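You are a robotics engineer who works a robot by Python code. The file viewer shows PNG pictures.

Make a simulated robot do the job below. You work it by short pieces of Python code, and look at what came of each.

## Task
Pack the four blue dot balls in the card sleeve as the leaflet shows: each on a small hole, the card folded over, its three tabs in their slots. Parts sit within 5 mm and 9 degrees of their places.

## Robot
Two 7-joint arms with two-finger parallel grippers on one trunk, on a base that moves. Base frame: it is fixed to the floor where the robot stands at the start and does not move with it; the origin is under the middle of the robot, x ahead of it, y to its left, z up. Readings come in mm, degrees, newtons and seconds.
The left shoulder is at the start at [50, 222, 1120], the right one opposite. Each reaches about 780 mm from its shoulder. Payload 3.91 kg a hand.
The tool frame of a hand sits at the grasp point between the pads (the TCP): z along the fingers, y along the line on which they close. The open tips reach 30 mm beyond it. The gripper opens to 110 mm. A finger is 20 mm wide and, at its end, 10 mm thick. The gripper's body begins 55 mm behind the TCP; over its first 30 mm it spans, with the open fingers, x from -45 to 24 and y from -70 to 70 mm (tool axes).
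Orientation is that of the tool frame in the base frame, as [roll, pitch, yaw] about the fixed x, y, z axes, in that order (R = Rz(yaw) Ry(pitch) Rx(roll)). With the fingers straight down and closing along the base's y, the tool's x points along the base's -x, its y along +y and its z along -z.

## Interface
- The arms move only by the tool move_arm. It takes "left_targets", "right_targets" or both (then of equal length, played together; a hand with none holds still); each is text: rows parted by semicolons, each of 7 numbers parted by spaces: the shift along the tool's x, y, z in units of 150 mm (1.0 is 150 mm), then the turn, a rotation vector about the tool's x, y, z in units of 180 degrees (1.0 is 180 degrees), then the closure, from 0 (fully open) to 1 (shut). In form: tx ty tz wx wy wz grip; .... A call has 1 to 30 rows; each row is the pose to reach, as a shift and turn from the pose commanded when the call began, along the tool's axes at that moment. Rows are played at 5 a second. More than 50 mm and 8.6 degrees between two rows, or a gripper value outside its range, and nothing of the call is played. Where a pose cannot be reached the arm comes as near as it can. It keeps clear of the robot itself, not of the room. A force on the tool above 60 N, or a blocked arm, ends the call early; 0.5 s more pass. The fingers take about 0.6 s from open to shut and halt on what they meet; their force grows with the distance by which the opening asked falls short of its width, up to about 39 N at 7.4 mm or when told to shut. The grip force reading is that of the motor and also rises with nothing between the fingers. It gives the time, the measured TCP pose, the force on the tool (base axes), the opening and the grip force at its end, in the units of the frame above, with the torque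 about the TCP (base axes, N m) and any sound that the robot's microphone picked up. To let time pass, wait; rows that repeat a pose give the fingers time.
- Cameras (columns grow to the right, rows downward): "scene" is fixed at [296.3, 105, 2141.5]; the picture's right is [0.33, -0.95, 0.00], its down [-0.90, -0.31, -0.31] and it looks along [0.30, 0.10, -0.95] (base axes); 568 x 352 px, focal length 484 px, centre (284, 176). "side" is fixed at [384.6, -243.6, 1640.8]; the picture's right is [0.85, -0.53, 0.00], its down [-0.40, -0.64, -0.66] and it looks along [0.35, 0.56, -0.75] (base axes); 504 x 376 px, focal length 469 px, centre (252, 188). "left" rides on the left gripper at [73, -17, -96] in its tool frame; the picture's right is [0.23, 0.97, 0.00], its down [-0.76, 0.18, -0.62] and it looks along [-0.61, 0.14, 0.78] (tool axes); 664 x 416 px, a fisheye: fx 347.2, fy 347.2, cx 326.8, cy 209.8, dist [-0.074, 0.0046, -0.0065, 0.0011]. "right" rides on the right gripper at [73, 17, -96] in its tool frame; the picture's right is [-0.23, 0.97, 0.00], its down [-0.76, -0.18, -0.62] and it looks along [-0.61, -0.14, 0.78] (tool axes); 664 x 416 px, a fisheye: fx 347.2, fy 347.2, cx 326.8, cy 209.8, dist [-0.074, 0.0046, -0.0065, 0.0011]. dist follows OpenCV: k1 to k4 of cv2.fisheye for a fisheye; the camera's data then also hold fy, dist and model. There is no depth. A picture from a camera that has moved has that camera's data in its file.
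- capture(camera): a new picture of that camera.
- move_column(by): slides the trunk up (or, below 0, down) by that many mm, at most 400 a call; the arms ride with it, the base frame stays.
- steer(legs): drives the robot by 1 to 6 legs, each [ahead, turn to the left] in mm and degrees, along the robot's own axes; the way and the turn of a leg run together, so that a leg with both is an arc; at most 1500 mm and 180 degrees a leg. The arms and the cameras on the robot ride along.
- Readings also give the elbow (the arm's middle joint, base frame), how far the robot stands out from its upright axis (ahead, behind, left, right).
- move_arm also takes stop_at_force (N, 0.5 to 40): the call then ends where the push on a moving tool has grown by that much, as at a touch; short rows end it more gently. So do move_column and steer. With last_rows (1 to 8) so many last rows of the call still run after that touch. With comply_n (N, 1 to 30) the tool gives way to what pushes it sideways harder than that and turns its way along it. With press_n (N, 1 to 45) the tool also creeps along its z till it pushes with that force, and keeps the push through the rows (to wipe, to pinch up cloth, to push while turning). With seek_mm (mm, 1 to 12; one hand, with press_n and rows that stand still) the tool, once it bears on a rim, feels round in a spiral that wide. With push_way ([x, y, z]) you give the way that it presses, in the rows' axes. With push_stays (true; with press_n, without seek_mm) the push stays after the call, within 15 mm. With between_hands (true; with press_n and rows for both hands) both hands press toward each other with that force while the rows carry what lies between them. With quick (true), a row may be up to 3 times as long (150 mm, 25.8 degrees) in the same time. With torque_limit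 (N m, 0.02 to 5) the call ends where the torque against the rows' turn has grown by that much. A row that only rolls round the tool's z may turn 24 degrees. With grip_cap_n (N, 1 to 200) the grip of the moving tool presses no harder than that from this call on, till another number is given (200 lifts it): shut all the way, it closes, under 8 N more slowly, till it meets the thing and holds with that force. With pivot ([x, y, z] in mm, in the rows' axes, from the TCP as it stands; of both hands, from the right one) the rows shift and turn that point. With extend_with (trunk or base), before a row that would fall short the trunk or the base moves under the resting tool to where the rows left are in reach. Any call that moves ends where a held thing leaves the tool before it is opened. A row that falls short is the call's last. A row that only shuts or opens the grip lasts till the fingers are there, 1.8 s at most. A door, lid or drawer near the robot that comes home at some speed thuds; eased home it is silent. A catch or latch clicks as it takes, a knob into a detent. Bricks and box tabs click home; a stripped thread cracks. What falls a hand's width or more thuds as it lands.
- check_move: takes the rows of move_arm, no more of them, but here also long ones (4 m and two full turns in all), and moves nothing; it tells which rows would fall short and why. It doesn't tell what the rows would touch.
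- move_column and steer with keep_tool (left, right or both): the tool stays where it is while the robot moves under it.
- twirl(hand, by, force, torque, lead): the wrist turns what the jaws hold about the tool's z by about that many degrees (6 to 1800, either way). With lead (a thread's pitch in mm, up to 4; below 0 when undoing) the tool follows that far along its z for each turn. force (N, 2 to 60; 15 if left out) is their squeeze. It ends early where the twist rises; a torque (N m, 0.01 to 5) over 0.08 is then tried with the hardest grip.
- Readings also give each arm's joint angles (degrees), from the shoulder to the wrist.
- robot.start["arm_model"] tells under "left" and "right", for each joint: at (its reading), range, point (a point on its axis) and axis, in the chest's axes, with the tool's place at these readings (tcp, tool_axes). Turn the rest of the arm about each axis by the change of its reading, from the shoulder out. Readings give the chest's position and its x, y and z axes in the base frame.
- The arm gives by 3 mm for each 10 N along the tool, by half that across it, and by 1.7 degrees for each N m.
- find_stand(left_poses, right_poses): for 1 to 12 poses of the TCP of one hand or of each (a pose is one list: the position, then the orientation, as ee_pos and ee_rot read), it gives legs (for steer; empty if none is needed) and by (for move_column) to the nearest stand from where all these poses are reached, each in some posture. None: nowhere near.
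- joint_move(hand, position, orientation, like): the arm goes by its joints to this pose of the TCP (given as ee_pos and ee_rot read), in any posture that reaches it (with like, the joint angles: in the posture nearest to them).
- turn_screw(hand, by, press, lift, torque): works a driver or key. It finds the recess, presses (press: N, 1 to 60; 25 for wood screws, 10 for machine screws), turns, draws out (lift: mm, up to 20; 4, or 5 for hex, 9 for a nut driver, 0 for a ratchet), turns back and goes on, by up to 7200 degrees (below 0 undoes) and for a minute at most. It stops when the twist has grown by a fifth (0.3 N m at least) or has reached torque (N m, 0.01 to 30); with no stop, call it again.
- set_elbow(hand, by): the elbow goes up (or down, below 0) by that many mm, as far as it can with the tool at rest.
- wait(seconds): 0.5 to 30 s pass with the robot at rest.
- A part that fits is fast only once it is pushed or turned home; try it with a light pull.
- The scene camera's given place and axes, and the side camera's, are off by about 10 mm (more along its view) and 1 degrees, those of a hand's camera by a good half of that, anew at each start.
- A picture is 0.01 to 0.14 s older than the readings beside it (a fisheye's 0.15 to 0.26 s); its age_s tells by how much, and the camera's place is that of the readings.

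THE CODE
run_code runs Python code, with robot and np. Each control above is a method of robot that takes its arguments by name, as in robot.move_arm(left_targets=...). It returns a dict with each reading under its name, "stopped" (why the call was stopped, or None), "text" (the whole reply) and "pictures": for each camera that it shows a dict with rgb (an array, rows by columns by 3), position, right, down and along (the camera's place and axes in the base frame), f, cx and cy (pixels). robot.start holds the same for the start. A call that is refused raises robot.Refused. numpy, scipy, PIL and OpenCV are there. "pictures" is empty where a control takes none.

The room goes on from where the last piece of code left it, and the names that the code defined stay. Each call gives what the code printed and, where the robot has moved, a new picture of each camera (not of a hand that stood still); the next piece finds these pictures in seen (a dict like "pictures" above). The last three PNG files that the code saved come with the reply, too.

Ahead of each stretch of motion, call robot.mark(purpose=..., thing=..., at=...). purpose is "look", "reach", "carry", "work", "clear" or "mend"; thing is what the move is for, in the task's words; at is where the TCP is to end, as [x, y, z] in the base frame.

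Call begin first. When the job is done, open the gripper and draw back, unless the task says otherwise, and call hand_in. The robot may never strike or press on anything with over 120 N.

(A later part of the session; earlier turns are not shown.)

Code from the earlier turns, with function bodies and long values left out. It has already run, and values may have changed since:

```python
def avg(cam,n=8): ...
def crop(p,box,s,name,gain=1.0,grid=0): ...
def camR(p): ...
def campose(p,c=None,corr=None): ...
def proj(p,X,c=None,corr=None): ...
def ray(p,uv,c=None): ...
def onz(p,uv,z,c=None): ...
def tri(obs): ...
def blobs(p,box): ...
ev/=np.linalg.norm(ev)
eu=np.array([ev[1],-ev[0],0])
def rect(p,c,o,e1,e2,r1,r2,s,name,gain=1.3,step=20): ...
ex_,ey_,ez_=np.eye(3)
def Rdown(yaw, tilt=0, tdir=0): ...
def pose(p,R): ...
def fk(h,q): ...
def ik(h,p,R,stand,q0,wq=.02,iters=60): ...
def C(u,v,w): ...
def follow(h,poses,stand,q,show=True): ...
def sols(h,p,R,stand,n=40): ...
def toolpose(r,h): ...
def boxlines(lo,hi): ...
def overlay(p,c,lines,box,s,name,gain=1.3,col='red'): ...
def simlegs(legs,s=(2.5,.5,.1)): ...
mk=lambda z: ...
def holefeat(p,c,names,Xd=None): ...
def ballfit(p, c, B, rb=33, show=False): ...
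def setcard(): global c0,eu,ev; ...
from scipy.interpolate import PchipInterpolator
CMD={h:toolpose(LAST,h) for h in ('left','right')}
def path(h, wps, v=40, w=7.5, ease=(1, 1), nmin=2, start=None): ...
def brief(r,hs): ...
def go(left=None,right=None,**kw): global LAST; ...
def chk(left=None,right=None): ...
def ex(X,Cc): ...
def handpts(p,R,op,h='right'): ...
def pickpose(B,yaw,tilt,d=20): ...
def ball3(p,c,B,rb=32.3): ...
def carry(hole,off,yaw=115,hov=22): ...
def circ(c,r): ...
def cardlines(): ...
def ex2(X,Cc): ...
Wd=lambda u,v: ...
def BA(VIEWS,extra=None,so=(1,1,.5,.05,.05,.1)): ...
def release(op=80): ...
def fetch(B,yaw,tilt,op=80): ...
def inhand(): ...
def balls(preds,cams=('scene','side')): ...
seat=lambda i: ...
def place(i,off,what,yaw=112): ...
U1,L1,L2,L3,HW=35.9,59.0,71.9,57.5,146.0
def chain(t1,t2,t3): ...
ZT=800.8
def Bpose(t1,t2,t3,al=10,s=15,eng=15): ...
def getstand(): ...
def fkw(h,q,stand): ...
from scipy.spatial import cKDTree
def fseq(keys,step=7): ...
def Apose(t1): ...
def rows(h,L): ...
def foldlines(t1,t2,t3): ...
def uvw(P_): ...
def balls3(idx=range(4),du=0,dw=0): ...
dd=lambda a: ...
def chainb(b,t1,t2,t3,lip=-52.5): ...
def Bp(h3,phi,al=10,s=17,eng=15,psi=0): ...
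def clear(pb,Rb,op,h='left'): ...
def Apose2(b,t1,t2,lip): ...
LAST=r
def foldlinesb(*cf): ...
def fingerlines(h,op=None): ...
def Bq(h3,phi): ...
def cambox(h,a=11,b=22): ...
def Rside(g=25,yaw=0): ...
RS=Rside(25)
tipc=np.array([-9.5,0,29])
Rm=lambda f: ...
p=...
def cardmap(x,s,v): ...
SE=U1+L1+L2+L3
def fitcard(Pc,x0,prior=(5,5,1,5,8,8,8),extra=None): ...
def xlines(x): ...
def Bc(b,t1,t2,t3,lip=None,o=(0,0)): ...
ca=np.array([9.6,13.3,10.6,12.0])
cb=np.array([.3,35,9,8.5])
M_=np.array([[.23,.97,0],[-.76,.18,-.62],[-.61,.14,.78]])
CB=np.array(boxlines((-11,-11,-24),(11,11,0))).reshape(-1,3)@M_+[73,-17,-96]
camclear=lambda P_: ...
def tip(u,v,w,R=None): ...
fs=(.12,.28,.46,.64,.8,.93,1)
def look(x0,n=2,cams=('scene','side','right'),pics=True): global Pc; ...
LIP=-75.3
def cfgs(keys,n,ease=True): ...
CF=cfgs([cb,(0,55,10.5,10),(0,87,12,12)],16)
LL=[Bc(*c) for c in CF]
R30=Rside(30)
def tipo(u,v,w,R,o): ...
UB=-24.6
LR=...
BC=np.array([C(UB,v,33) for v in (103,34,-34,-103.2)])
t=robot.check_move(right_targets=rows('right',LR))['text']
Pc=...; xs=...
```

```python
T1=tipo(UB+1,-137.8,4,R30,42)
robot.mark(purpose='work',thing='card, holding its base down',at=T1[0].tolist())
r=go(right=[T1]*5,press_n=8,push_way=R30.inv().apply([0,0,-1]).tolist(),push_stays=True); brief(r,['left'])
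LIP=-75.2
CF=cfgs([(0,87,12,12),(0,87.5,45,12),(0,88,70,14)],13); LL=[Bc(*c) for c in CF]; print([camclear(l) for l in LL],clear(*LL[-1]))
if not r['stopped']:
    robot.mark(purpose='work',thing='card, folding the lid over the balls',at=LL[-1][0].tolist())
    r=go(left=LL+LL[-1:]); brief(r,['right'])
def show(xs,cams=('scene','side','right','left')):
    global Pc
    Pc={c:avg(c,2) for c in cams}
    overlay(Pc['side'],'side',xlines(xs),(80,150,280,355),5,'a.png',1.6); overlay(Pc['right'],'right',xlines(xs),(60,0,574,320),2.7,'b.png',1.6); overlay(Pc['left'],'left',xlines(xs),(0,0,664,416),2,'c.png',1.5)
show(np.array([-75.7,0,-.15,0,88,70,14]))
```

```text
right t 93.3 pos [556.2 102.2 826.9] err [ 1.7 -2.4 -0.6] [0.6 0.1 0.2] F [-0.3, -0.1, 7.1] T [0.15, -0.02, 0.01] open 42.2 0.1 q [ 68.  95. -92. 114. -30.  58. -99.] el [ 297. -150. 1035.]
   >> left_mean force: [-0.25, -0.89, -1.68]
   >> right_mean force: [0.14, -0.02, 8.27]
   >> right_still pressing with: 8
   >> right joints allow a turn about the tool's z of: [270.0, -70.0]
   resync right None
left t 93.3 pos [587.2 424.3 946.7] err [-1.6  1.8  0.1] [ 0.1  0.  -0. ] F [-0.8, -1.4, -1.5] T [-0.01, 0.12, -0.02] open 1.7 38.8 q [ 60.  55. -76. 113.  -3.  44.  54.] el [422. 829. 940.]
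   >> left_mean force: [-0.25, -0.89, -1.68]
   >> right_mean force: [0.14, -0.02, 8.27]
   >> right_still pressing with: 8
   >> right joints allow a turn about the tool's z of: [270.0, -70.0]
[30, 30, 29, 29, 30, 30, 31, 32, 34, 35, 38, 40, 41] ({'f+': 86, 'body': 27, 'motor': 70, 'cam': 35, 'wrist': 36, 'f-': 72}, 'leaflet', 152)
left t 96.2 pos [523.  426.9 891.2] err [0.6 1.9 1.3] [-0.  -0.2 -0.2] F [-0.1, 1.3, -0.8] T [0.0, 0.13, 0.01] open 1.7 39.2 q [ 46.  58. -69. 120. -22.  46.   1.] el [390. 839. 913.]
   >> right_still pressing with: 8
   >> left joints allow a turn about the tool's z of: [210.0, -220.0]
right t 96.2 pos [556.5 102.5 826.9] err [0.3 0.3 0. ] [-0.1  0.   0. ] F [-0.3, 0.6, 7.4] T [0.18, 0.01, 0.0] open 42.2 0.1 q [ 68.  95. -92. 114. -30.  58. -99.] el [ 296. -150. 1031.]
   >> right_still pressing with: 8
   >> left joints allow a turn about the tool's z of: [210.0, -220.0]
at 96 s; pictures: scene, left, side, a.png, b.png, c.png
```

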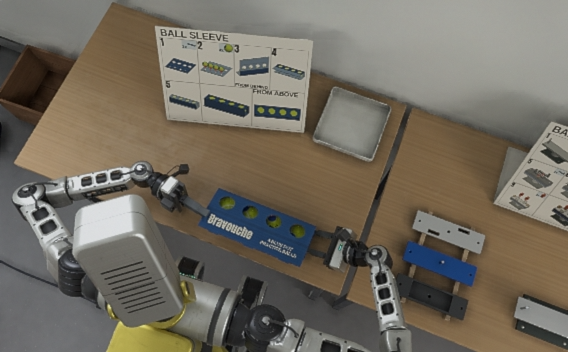

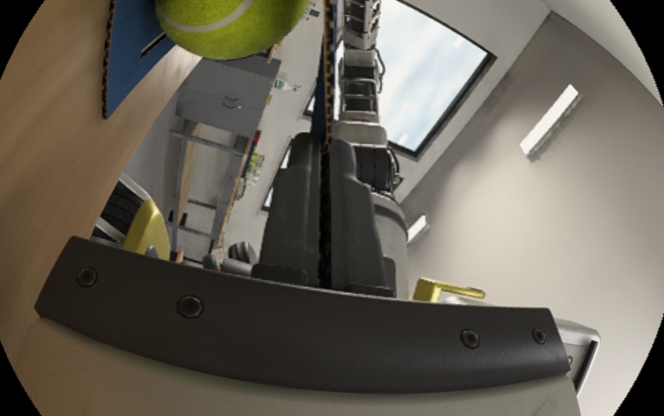

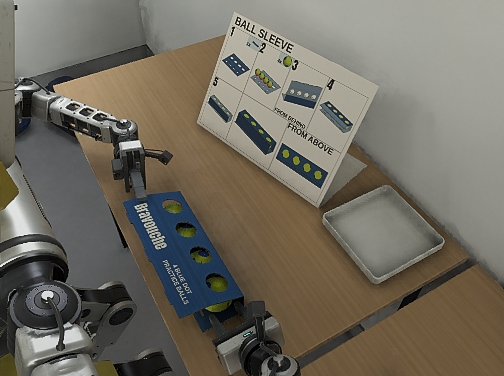

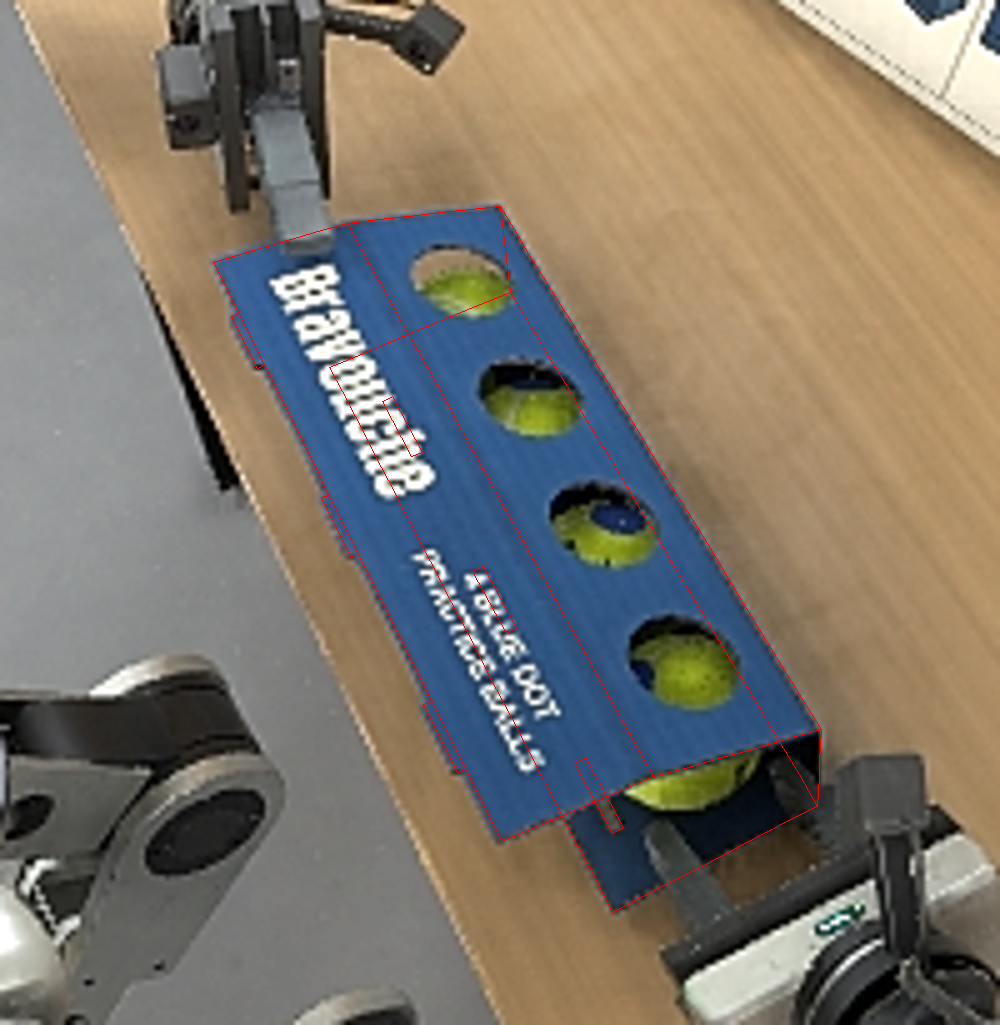

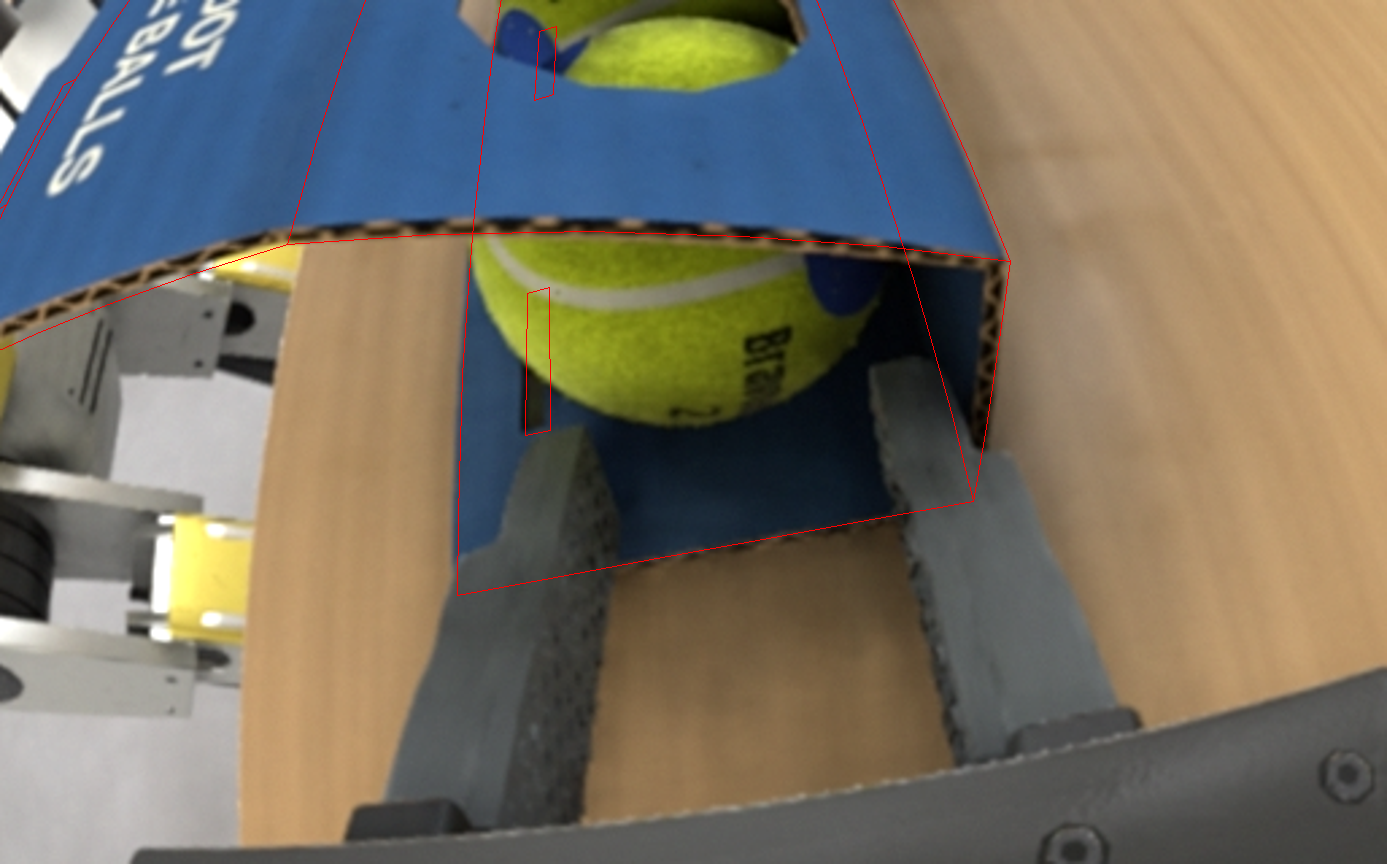

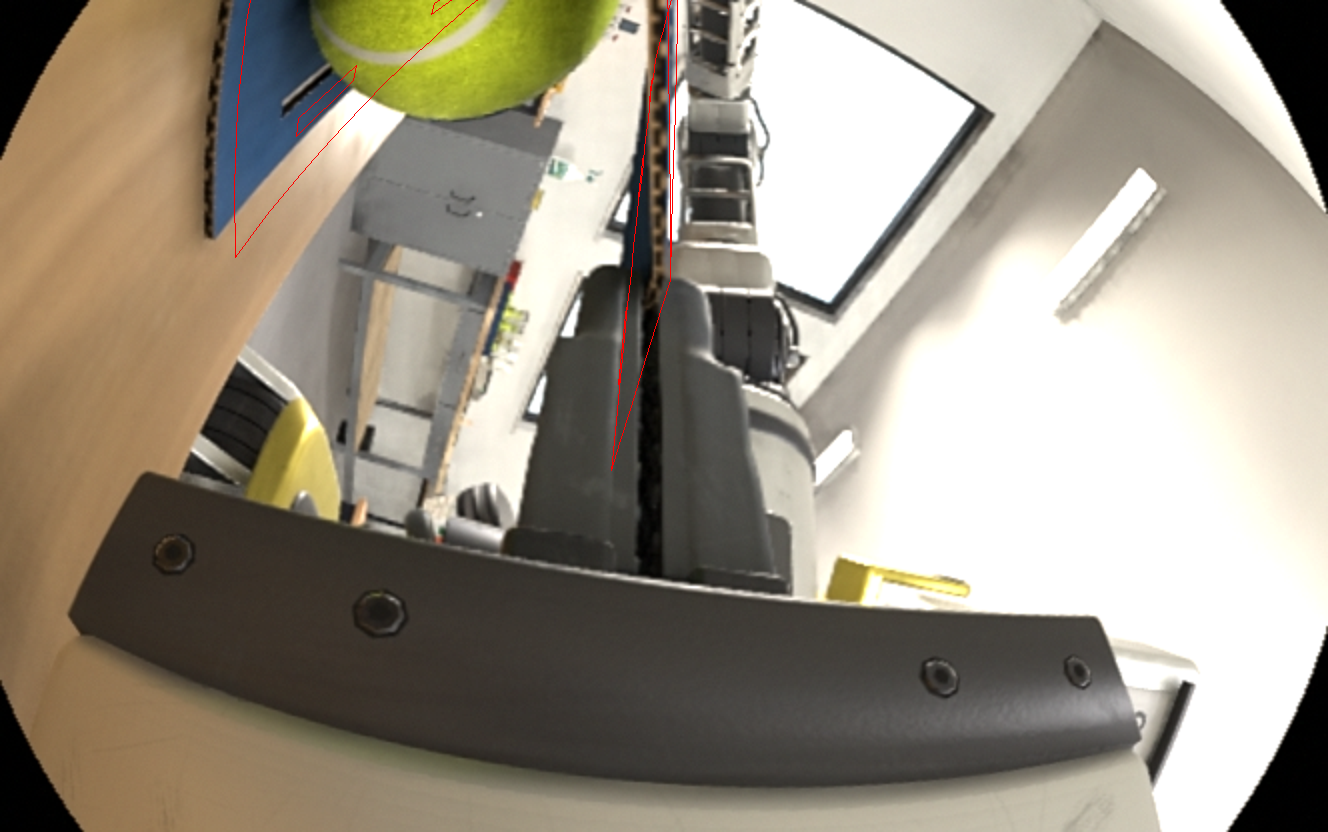

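```python
CF=cfgs([(0,88,70,14),(0,88,76,36),(0,88.5,84,69),(0,89,84.5,93)],16); LL=[Bc(*c) for c in CF]
print([min(clear(*l)[0].values()) for l in LL]); 
for c in CF[-6:]:
    h0,h1,h2,h3,ph=chainb(*c,LIP); W_=h3+np.linspace(0,57.5,60)[:,None]*dd(ph); print(np.round(c,1),h3+60.5*dd(ph),round(np.linalg.norm(W_-[LIP+51.8,32.6],axis=1).min()-33.6,1))
t=robot.check_move(left_targets=rows('left',LL))['text']; print(t)
if t.startswith('every'):
    robot.mark(purpose='work',thing='card, folding the tab wall down to the slots',at=LL[-1][0].tolist())
    r=go(left=LL+LL[-1:]*2); brief(r,['right'])
    show(np.array([-75.7,0,-.15,*CF[-1]]))
```

```text
[27, 28, 23, 19, 16, 14, 12, 11, 11, 12, 15, 17, 17, 17, 18, 19]
[ 0.  88.5 83.9 66.8] [-88.2  17.7] 14.4
[ 0.  88.6 84.1 72.6] [-82.7  14.2] 12.5
[ 0.  88.7 84.3 78.7] [-76.5  11.3] 10.1
[ 0.  88.8 84.4 85.1] [-69.9   9.2] 7.2
[ 0.  88.9 84.5 90.3] [-64.4   8.1] 4.5
[ 0.  89.  84.5 93. ] [-61.6   7.7] 3.0
every row is in reach
left t 99.9 pos [531.6 424.6 851.6] err [ 0.2 -0.  -1.5] [-0.  -0.2  0.2] F [-0.8, 2.0, -0.3] T [0.2, 0.1, -0.09] open 1.7 39.0 q [ 32.  58. -56. 125. -50.  39. -72.] el [362. 838. 886.]
   >> left_mean force: [-0.51, 1.53, -0.01]
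   >> right_mean force: [-0.18, 0.1, 6.95]
   >> right_still pressing with: 8
   >> left joints allow a turn about the tool's z of: [110.0, -320.0]
right t 99.9 pos [556.5 102.4 826.9] err [0.3 0.2 0. ] [-0.1  0.   0. ] F [0.6, 0.4, 6.9] T [0.19, -0.03, 0.03] open 42.2 0.2 q [ 68.  95. -92. 114. -30.  58. -99.] el [ 296. -150. 1031.]
   >> left_mean force: [-0.51, 1.53, -0.01]
   >> right_mean force: [-0.18, 0.1, 6.95]
   >> right_still pressing with: 8
   >> left joints allow a turn about the tool's z of: [110.0, -320.0]
at 100 s; pictures: scene, left, side, a.png, b.png, c.png
```

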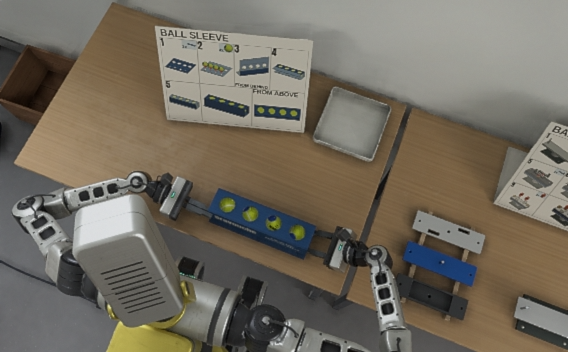

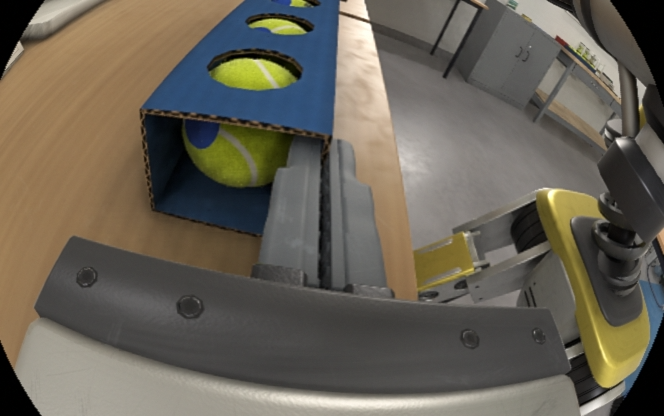

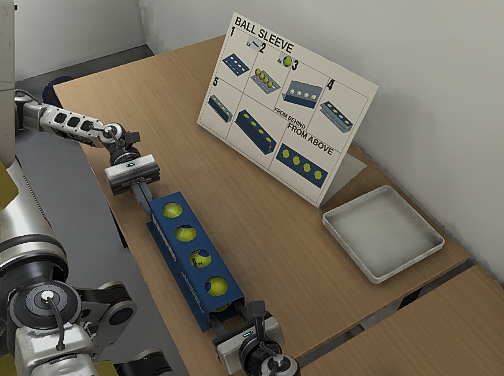

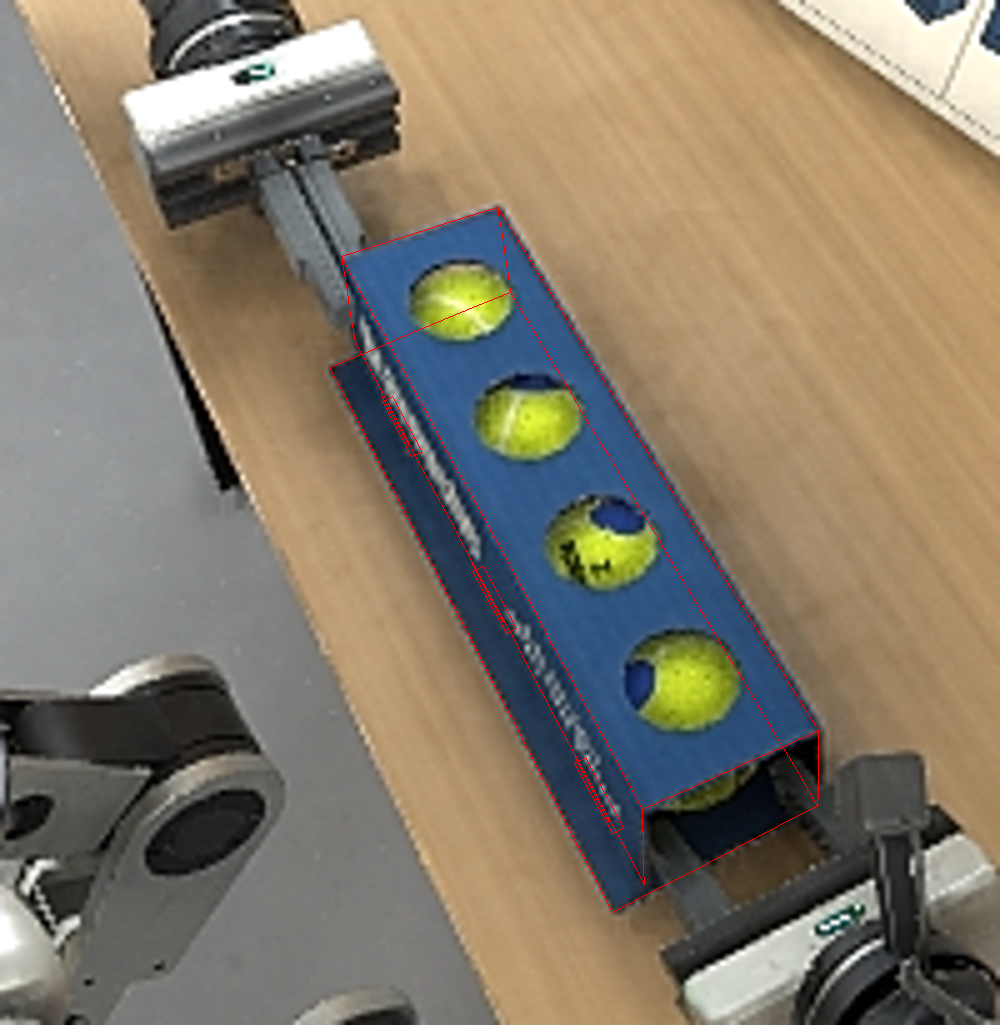

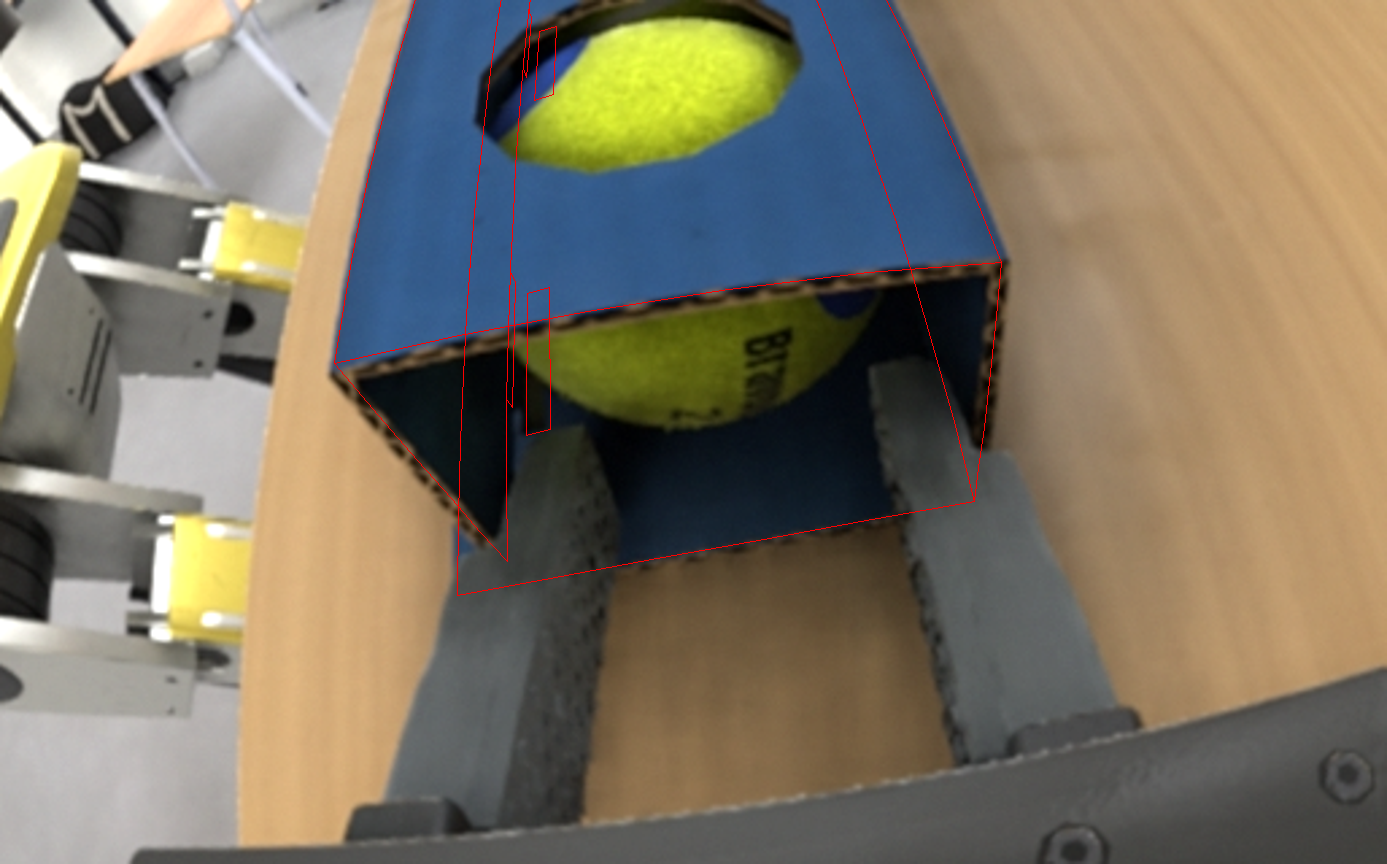

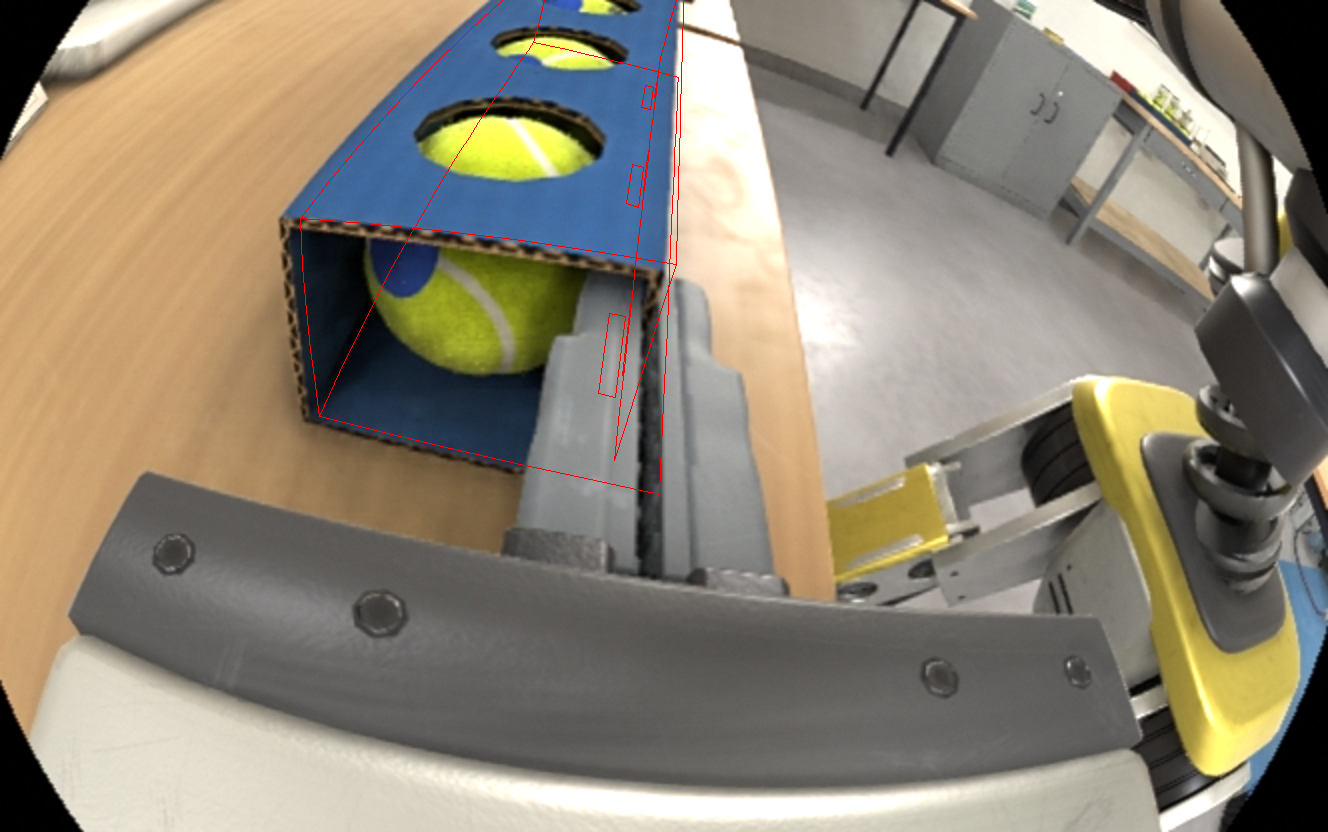

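```python
def gam(p,g=.55):
    q=dict(p); q['rgb']=(255*(p['rgb']/255.)**g).astype(np.uint8); return q
def endview():
    global p
    p=avg('right',6)
    rect(gam(p),'right',C(0,-145.6,0),eu,ez_,(-90,25),(-10,80),12,'a.png',1.15,step=5)
    crop(gam(p,.45),(210,105,300,225),10,'b.png',1.4)
endview()
rect(gam(p,.45),'right',C(0,0,2),eu,ev,(-90,25),(-160,-90),12,'c.png',1.3,step=5)
print(uvw(campose(p,'right')[1]))
```

```text
[  -8.5 -206.4  136.1]
at 100 s; pictures: a.png, b.png, c.png
```

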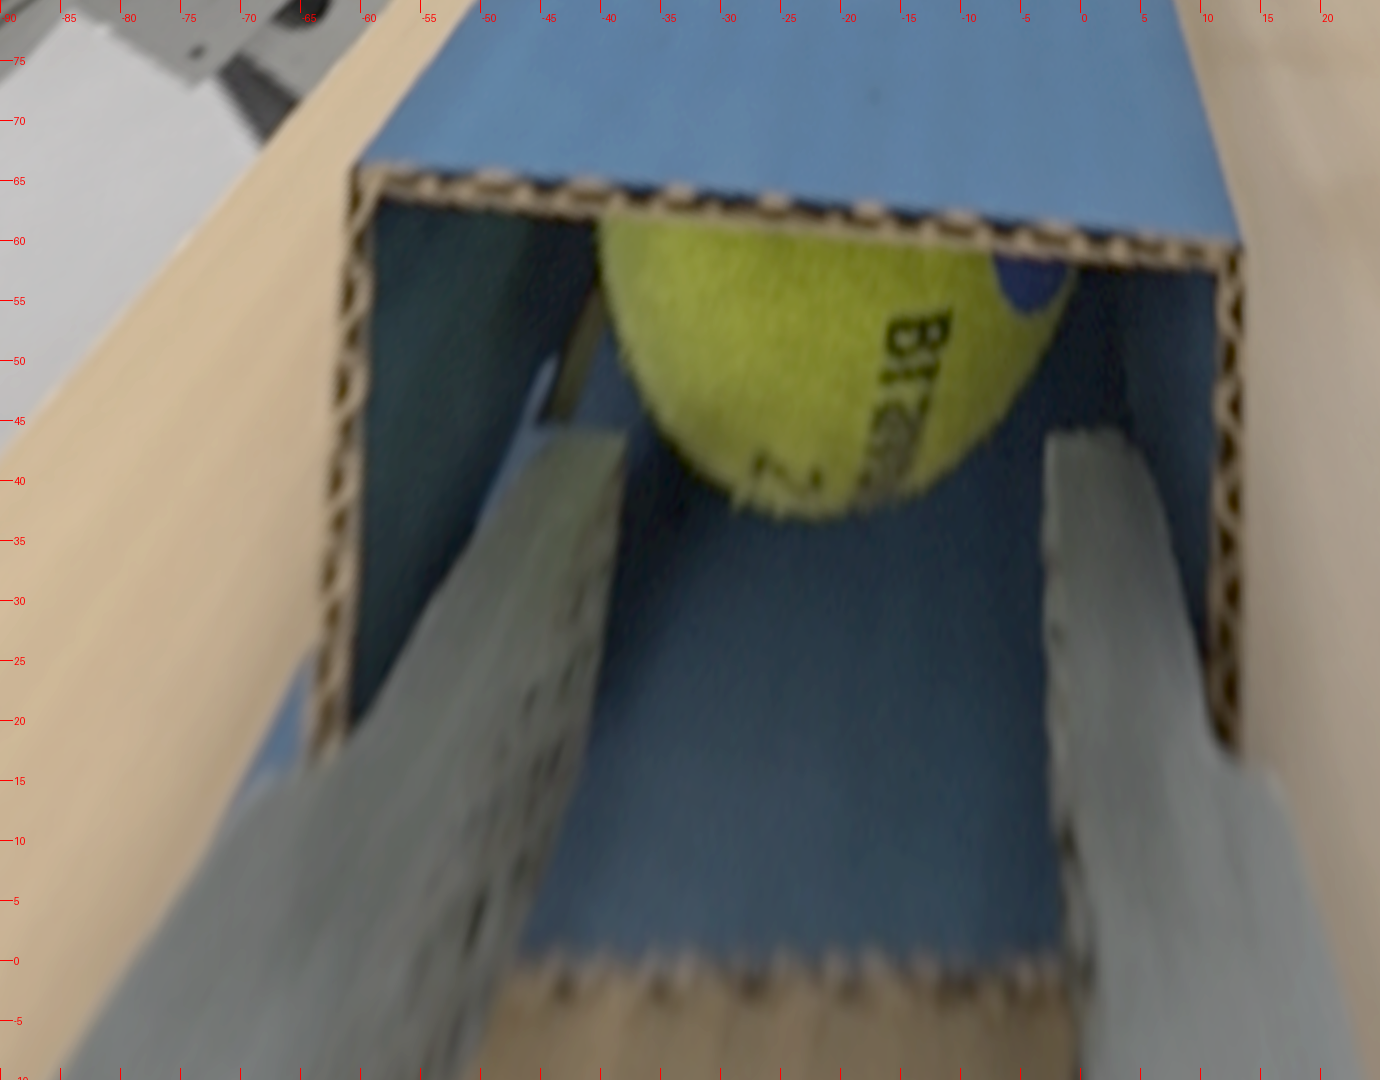

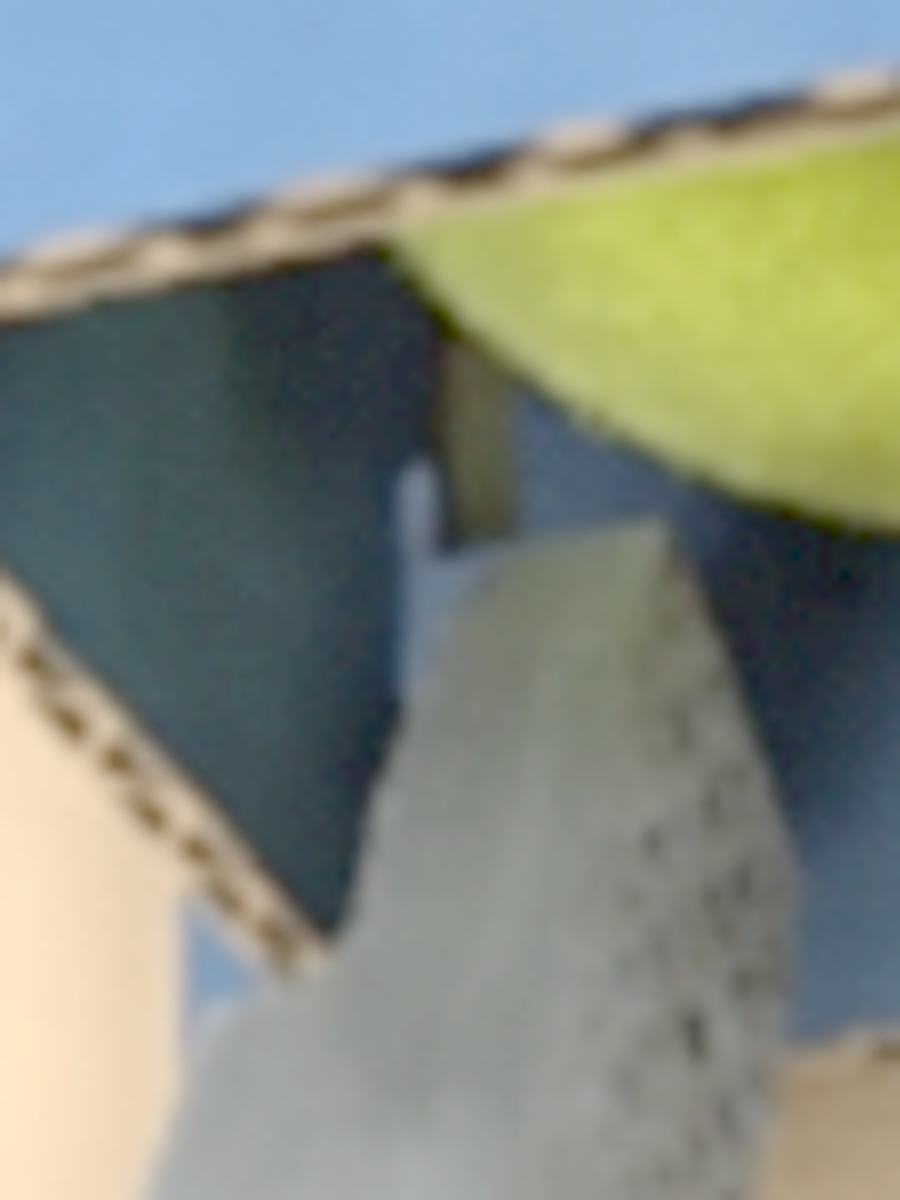

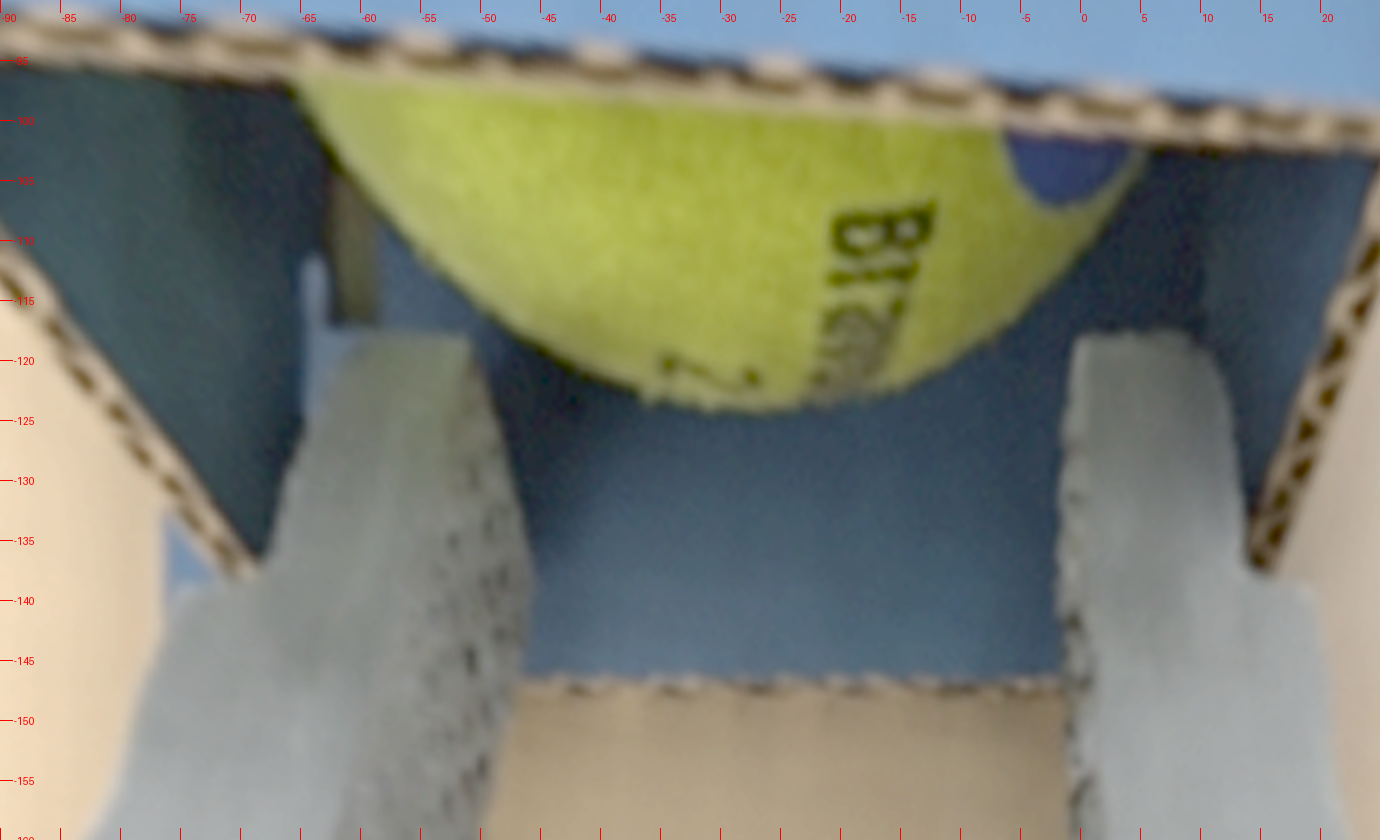

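```python
print(chainb(*CF[-1],LIP)[3])
LL=[Bq((-58.0,67.3),267.8),Bq((-58.1,66),269.0),Bq((-58.3,64.5),269.7)]+[Bq((-58.5,w),269.8) for w in (63,62,61,60,59,58.5,58.5,58.5)]
robot.mark(purpose='work',thing='the three tabs into their slots',at=LL[-1][0].tolist())
r=go(left=LL,stop_at_force=8); brief(r,['right']); print(uvw(toolpose(r,'left')[0])-uvw(Bq((0,0),269.8)[0]))
endview()
pl=avg('left',3); crop(gam(pl),(120,0,420,270),4,'c.png',1.1)
```

```text
[-57.9  68.1]
left t 102.3 pos [529.9 425.5 845.8] err [-1.8  0.9  2.4] [-0.2 -0.8  0.2] F [-1.2, 3.5, 7.2] T [0.19, -0.23, -0.06] open 1.7 38.9 q [ 30.  57. -55. 125. -51.  39. -76.] el [358. 840. 885.]
   >> left_mean force: [-1.15, 2.8, 6.34]
   >> right_mean force: [0.25, -0.23, 7.5]
   >> right_still pressing with: 8
   >> left joints allow a turn about the tool's z of: [110.0, -330.0]
   >> heard: click, click, click
right t 102.3 pos [556.3 102.4 826.9] err [0.1 0.2 0. ] [-0.1  0.   0. ] F [-0.1, -0.4, 7.2] T [0.16, -0.02, -0.02] open 42.2 0.1 q [ 68.  95. -92. 114. -30.  58. -99.] el [ 296. -150. 1031.]
   >> left_mean force: [-1.15, 2.8, 6.34]
   >> right_mean force: [0.25, -0.23, 7.5]
   >> right_still pressing with: 8
   >> left joints allow a turn about the tool's z of: [110.0, -330.0]
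   >> heard: click, click, click
[-60.4   0.8  60.9]
at 102 s; pictures: scene, left, side, a.png, b.png, c.png
```

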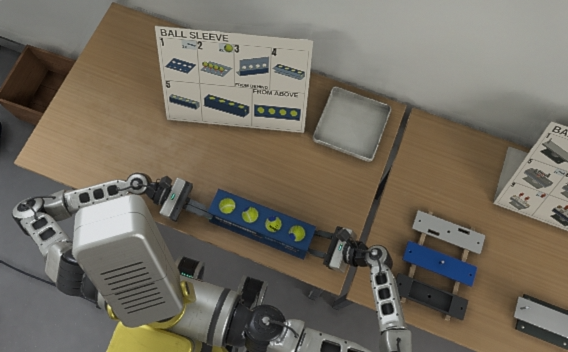

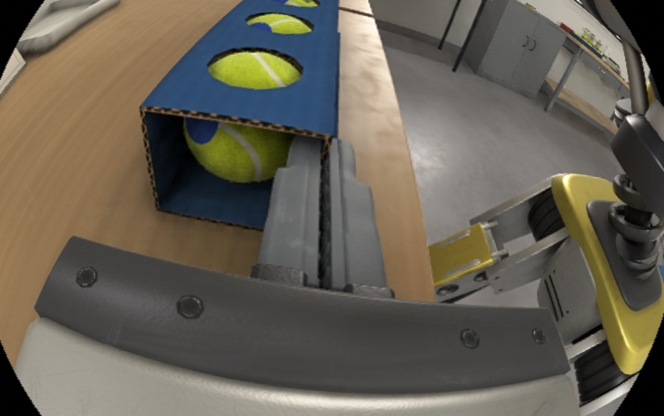

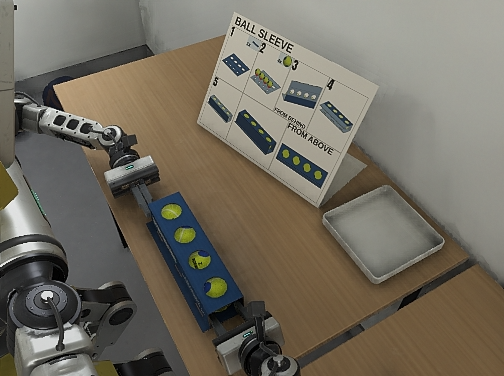

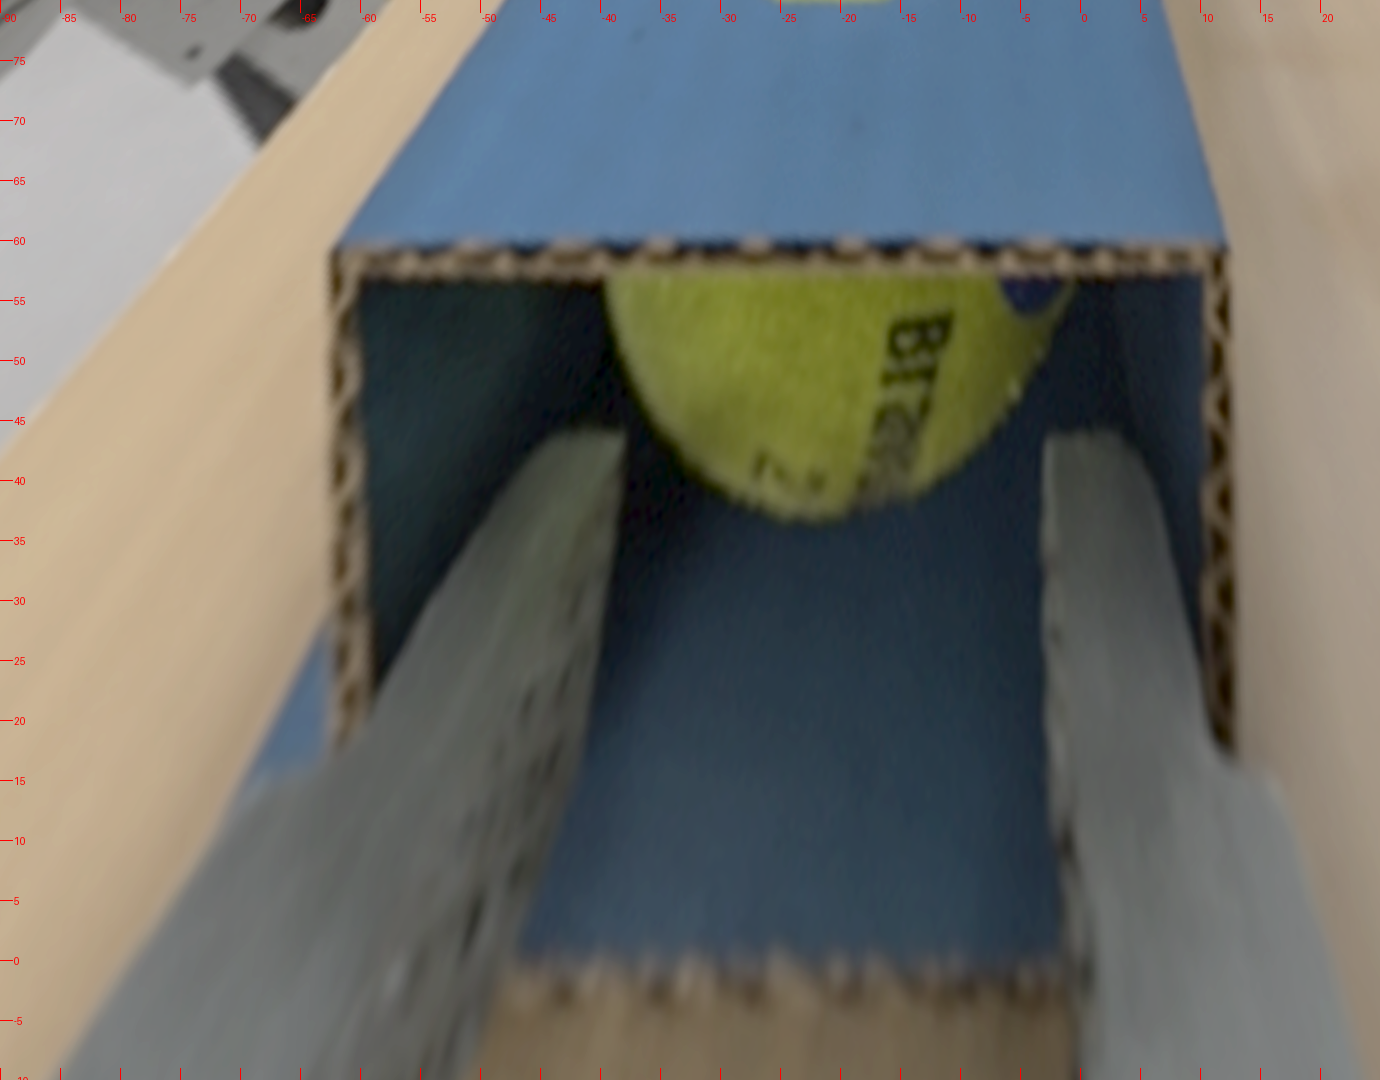

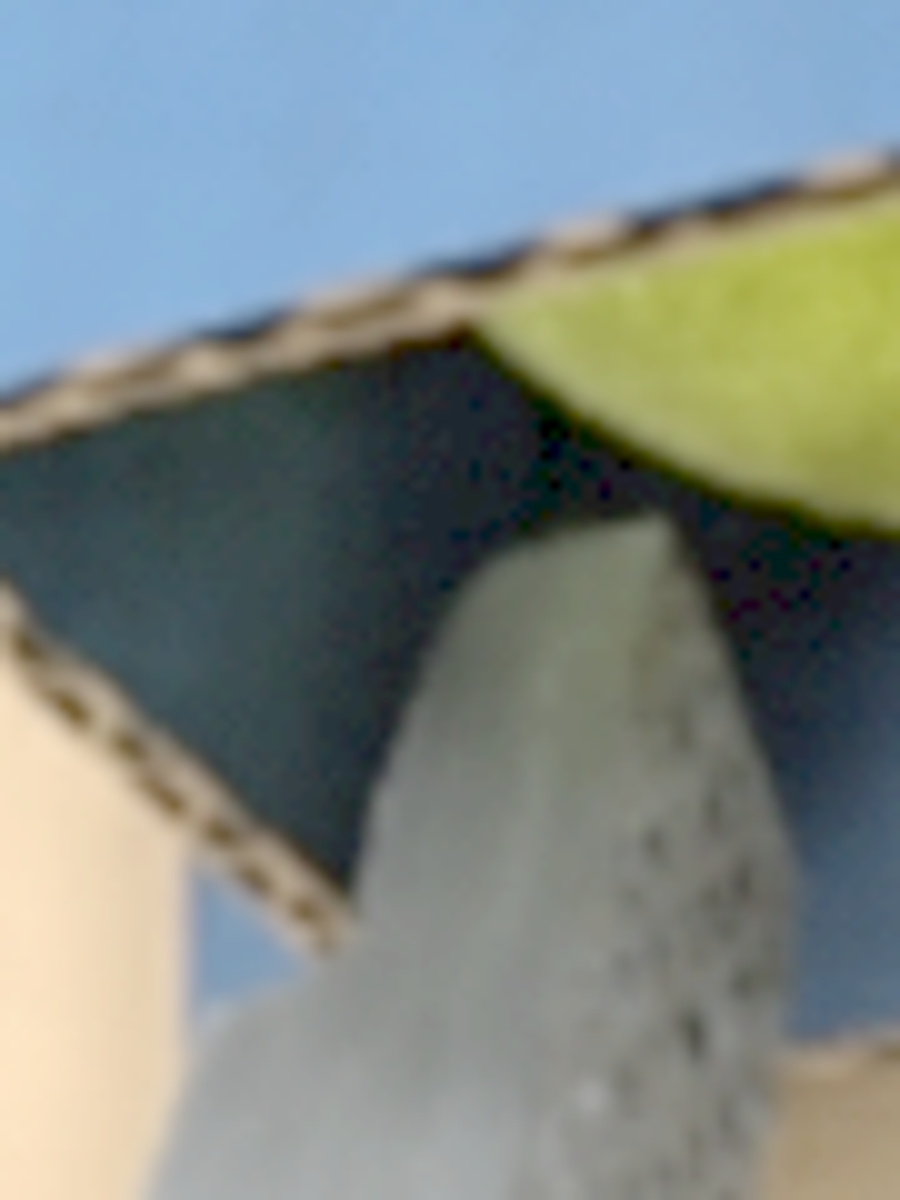

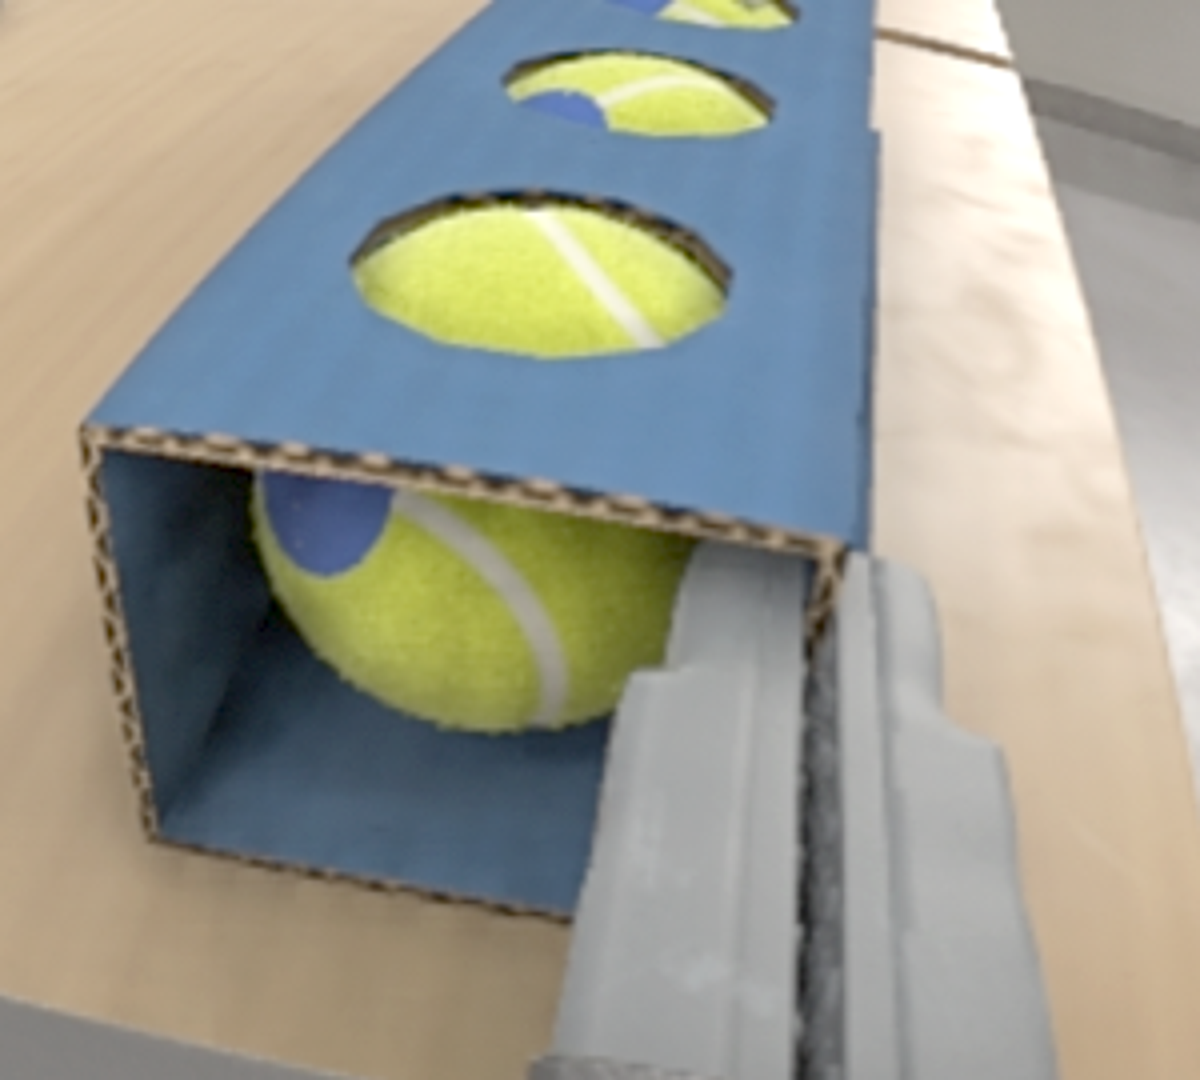

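```python
def Bn(w): 
    a=Bq((-59.0,w),270.2); return (a[0]+ev*.6,a[1],0)
PLh=pl
robot.mark(purpose='work',thing='the three tabs, a light pull to check them',at=Bn(63)[0].tolist())
r=go(left=[Bn(w) for w in (60,61,62,63,63,63)]); brief(r,['right']); print(uvw(toolpose(r,'left')[0])-uvw(Bq((0,0),270.2)[0]))
endview()
pl=avg('left',3); crop(gam(pl),(120,0,420,270),4,'c.png',1.1)
```

```text
left t 103.6 pos [532.2 425.6 846.6] err [ 0.8  0.3 -1.3] [-0.1  0.2  0.1] F [-0.5, -1.1, -1.5] T [0.11, 0.08, -0.04] open 1.7 39.2 q [ 31.  57. -55. 125. -51.  39. -75.] el [358. 839. 884.]
   >> left_mean force: [-0.66, -1.39, -1.39]
   >> right_mean force: [-0.01, 0.23, 7.5]
   >> right_still pressing with: 8
   >> left joints allow a turn about the tool's z of: [110.0, -330.0]
right t 103.6 pos [556.5 102.3 826.9] err [0.3 0.1 0. ] [-0.1  0.   0. ] F [-0.6, -0.3, 7.9] T [0.18, 0.0, 0.0] open 42.2 0.0 q [ 68.  95. -92. 114. -30.  58. -99.] el [ 296. -150. 1031.]
   >> left_mean force: [-0.66, -1.39, -1.39]
   >> right_mean force: [-0.01, 0.23, 7.5]
   >> right_still pressing with: 8
   >> left joints allow a turn about the tool's z of: [110.0, -330.0]
[-58.2   1.   61.7]
at 104 s; pictures: scene, left, side, a.png, b.png, c.png
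```

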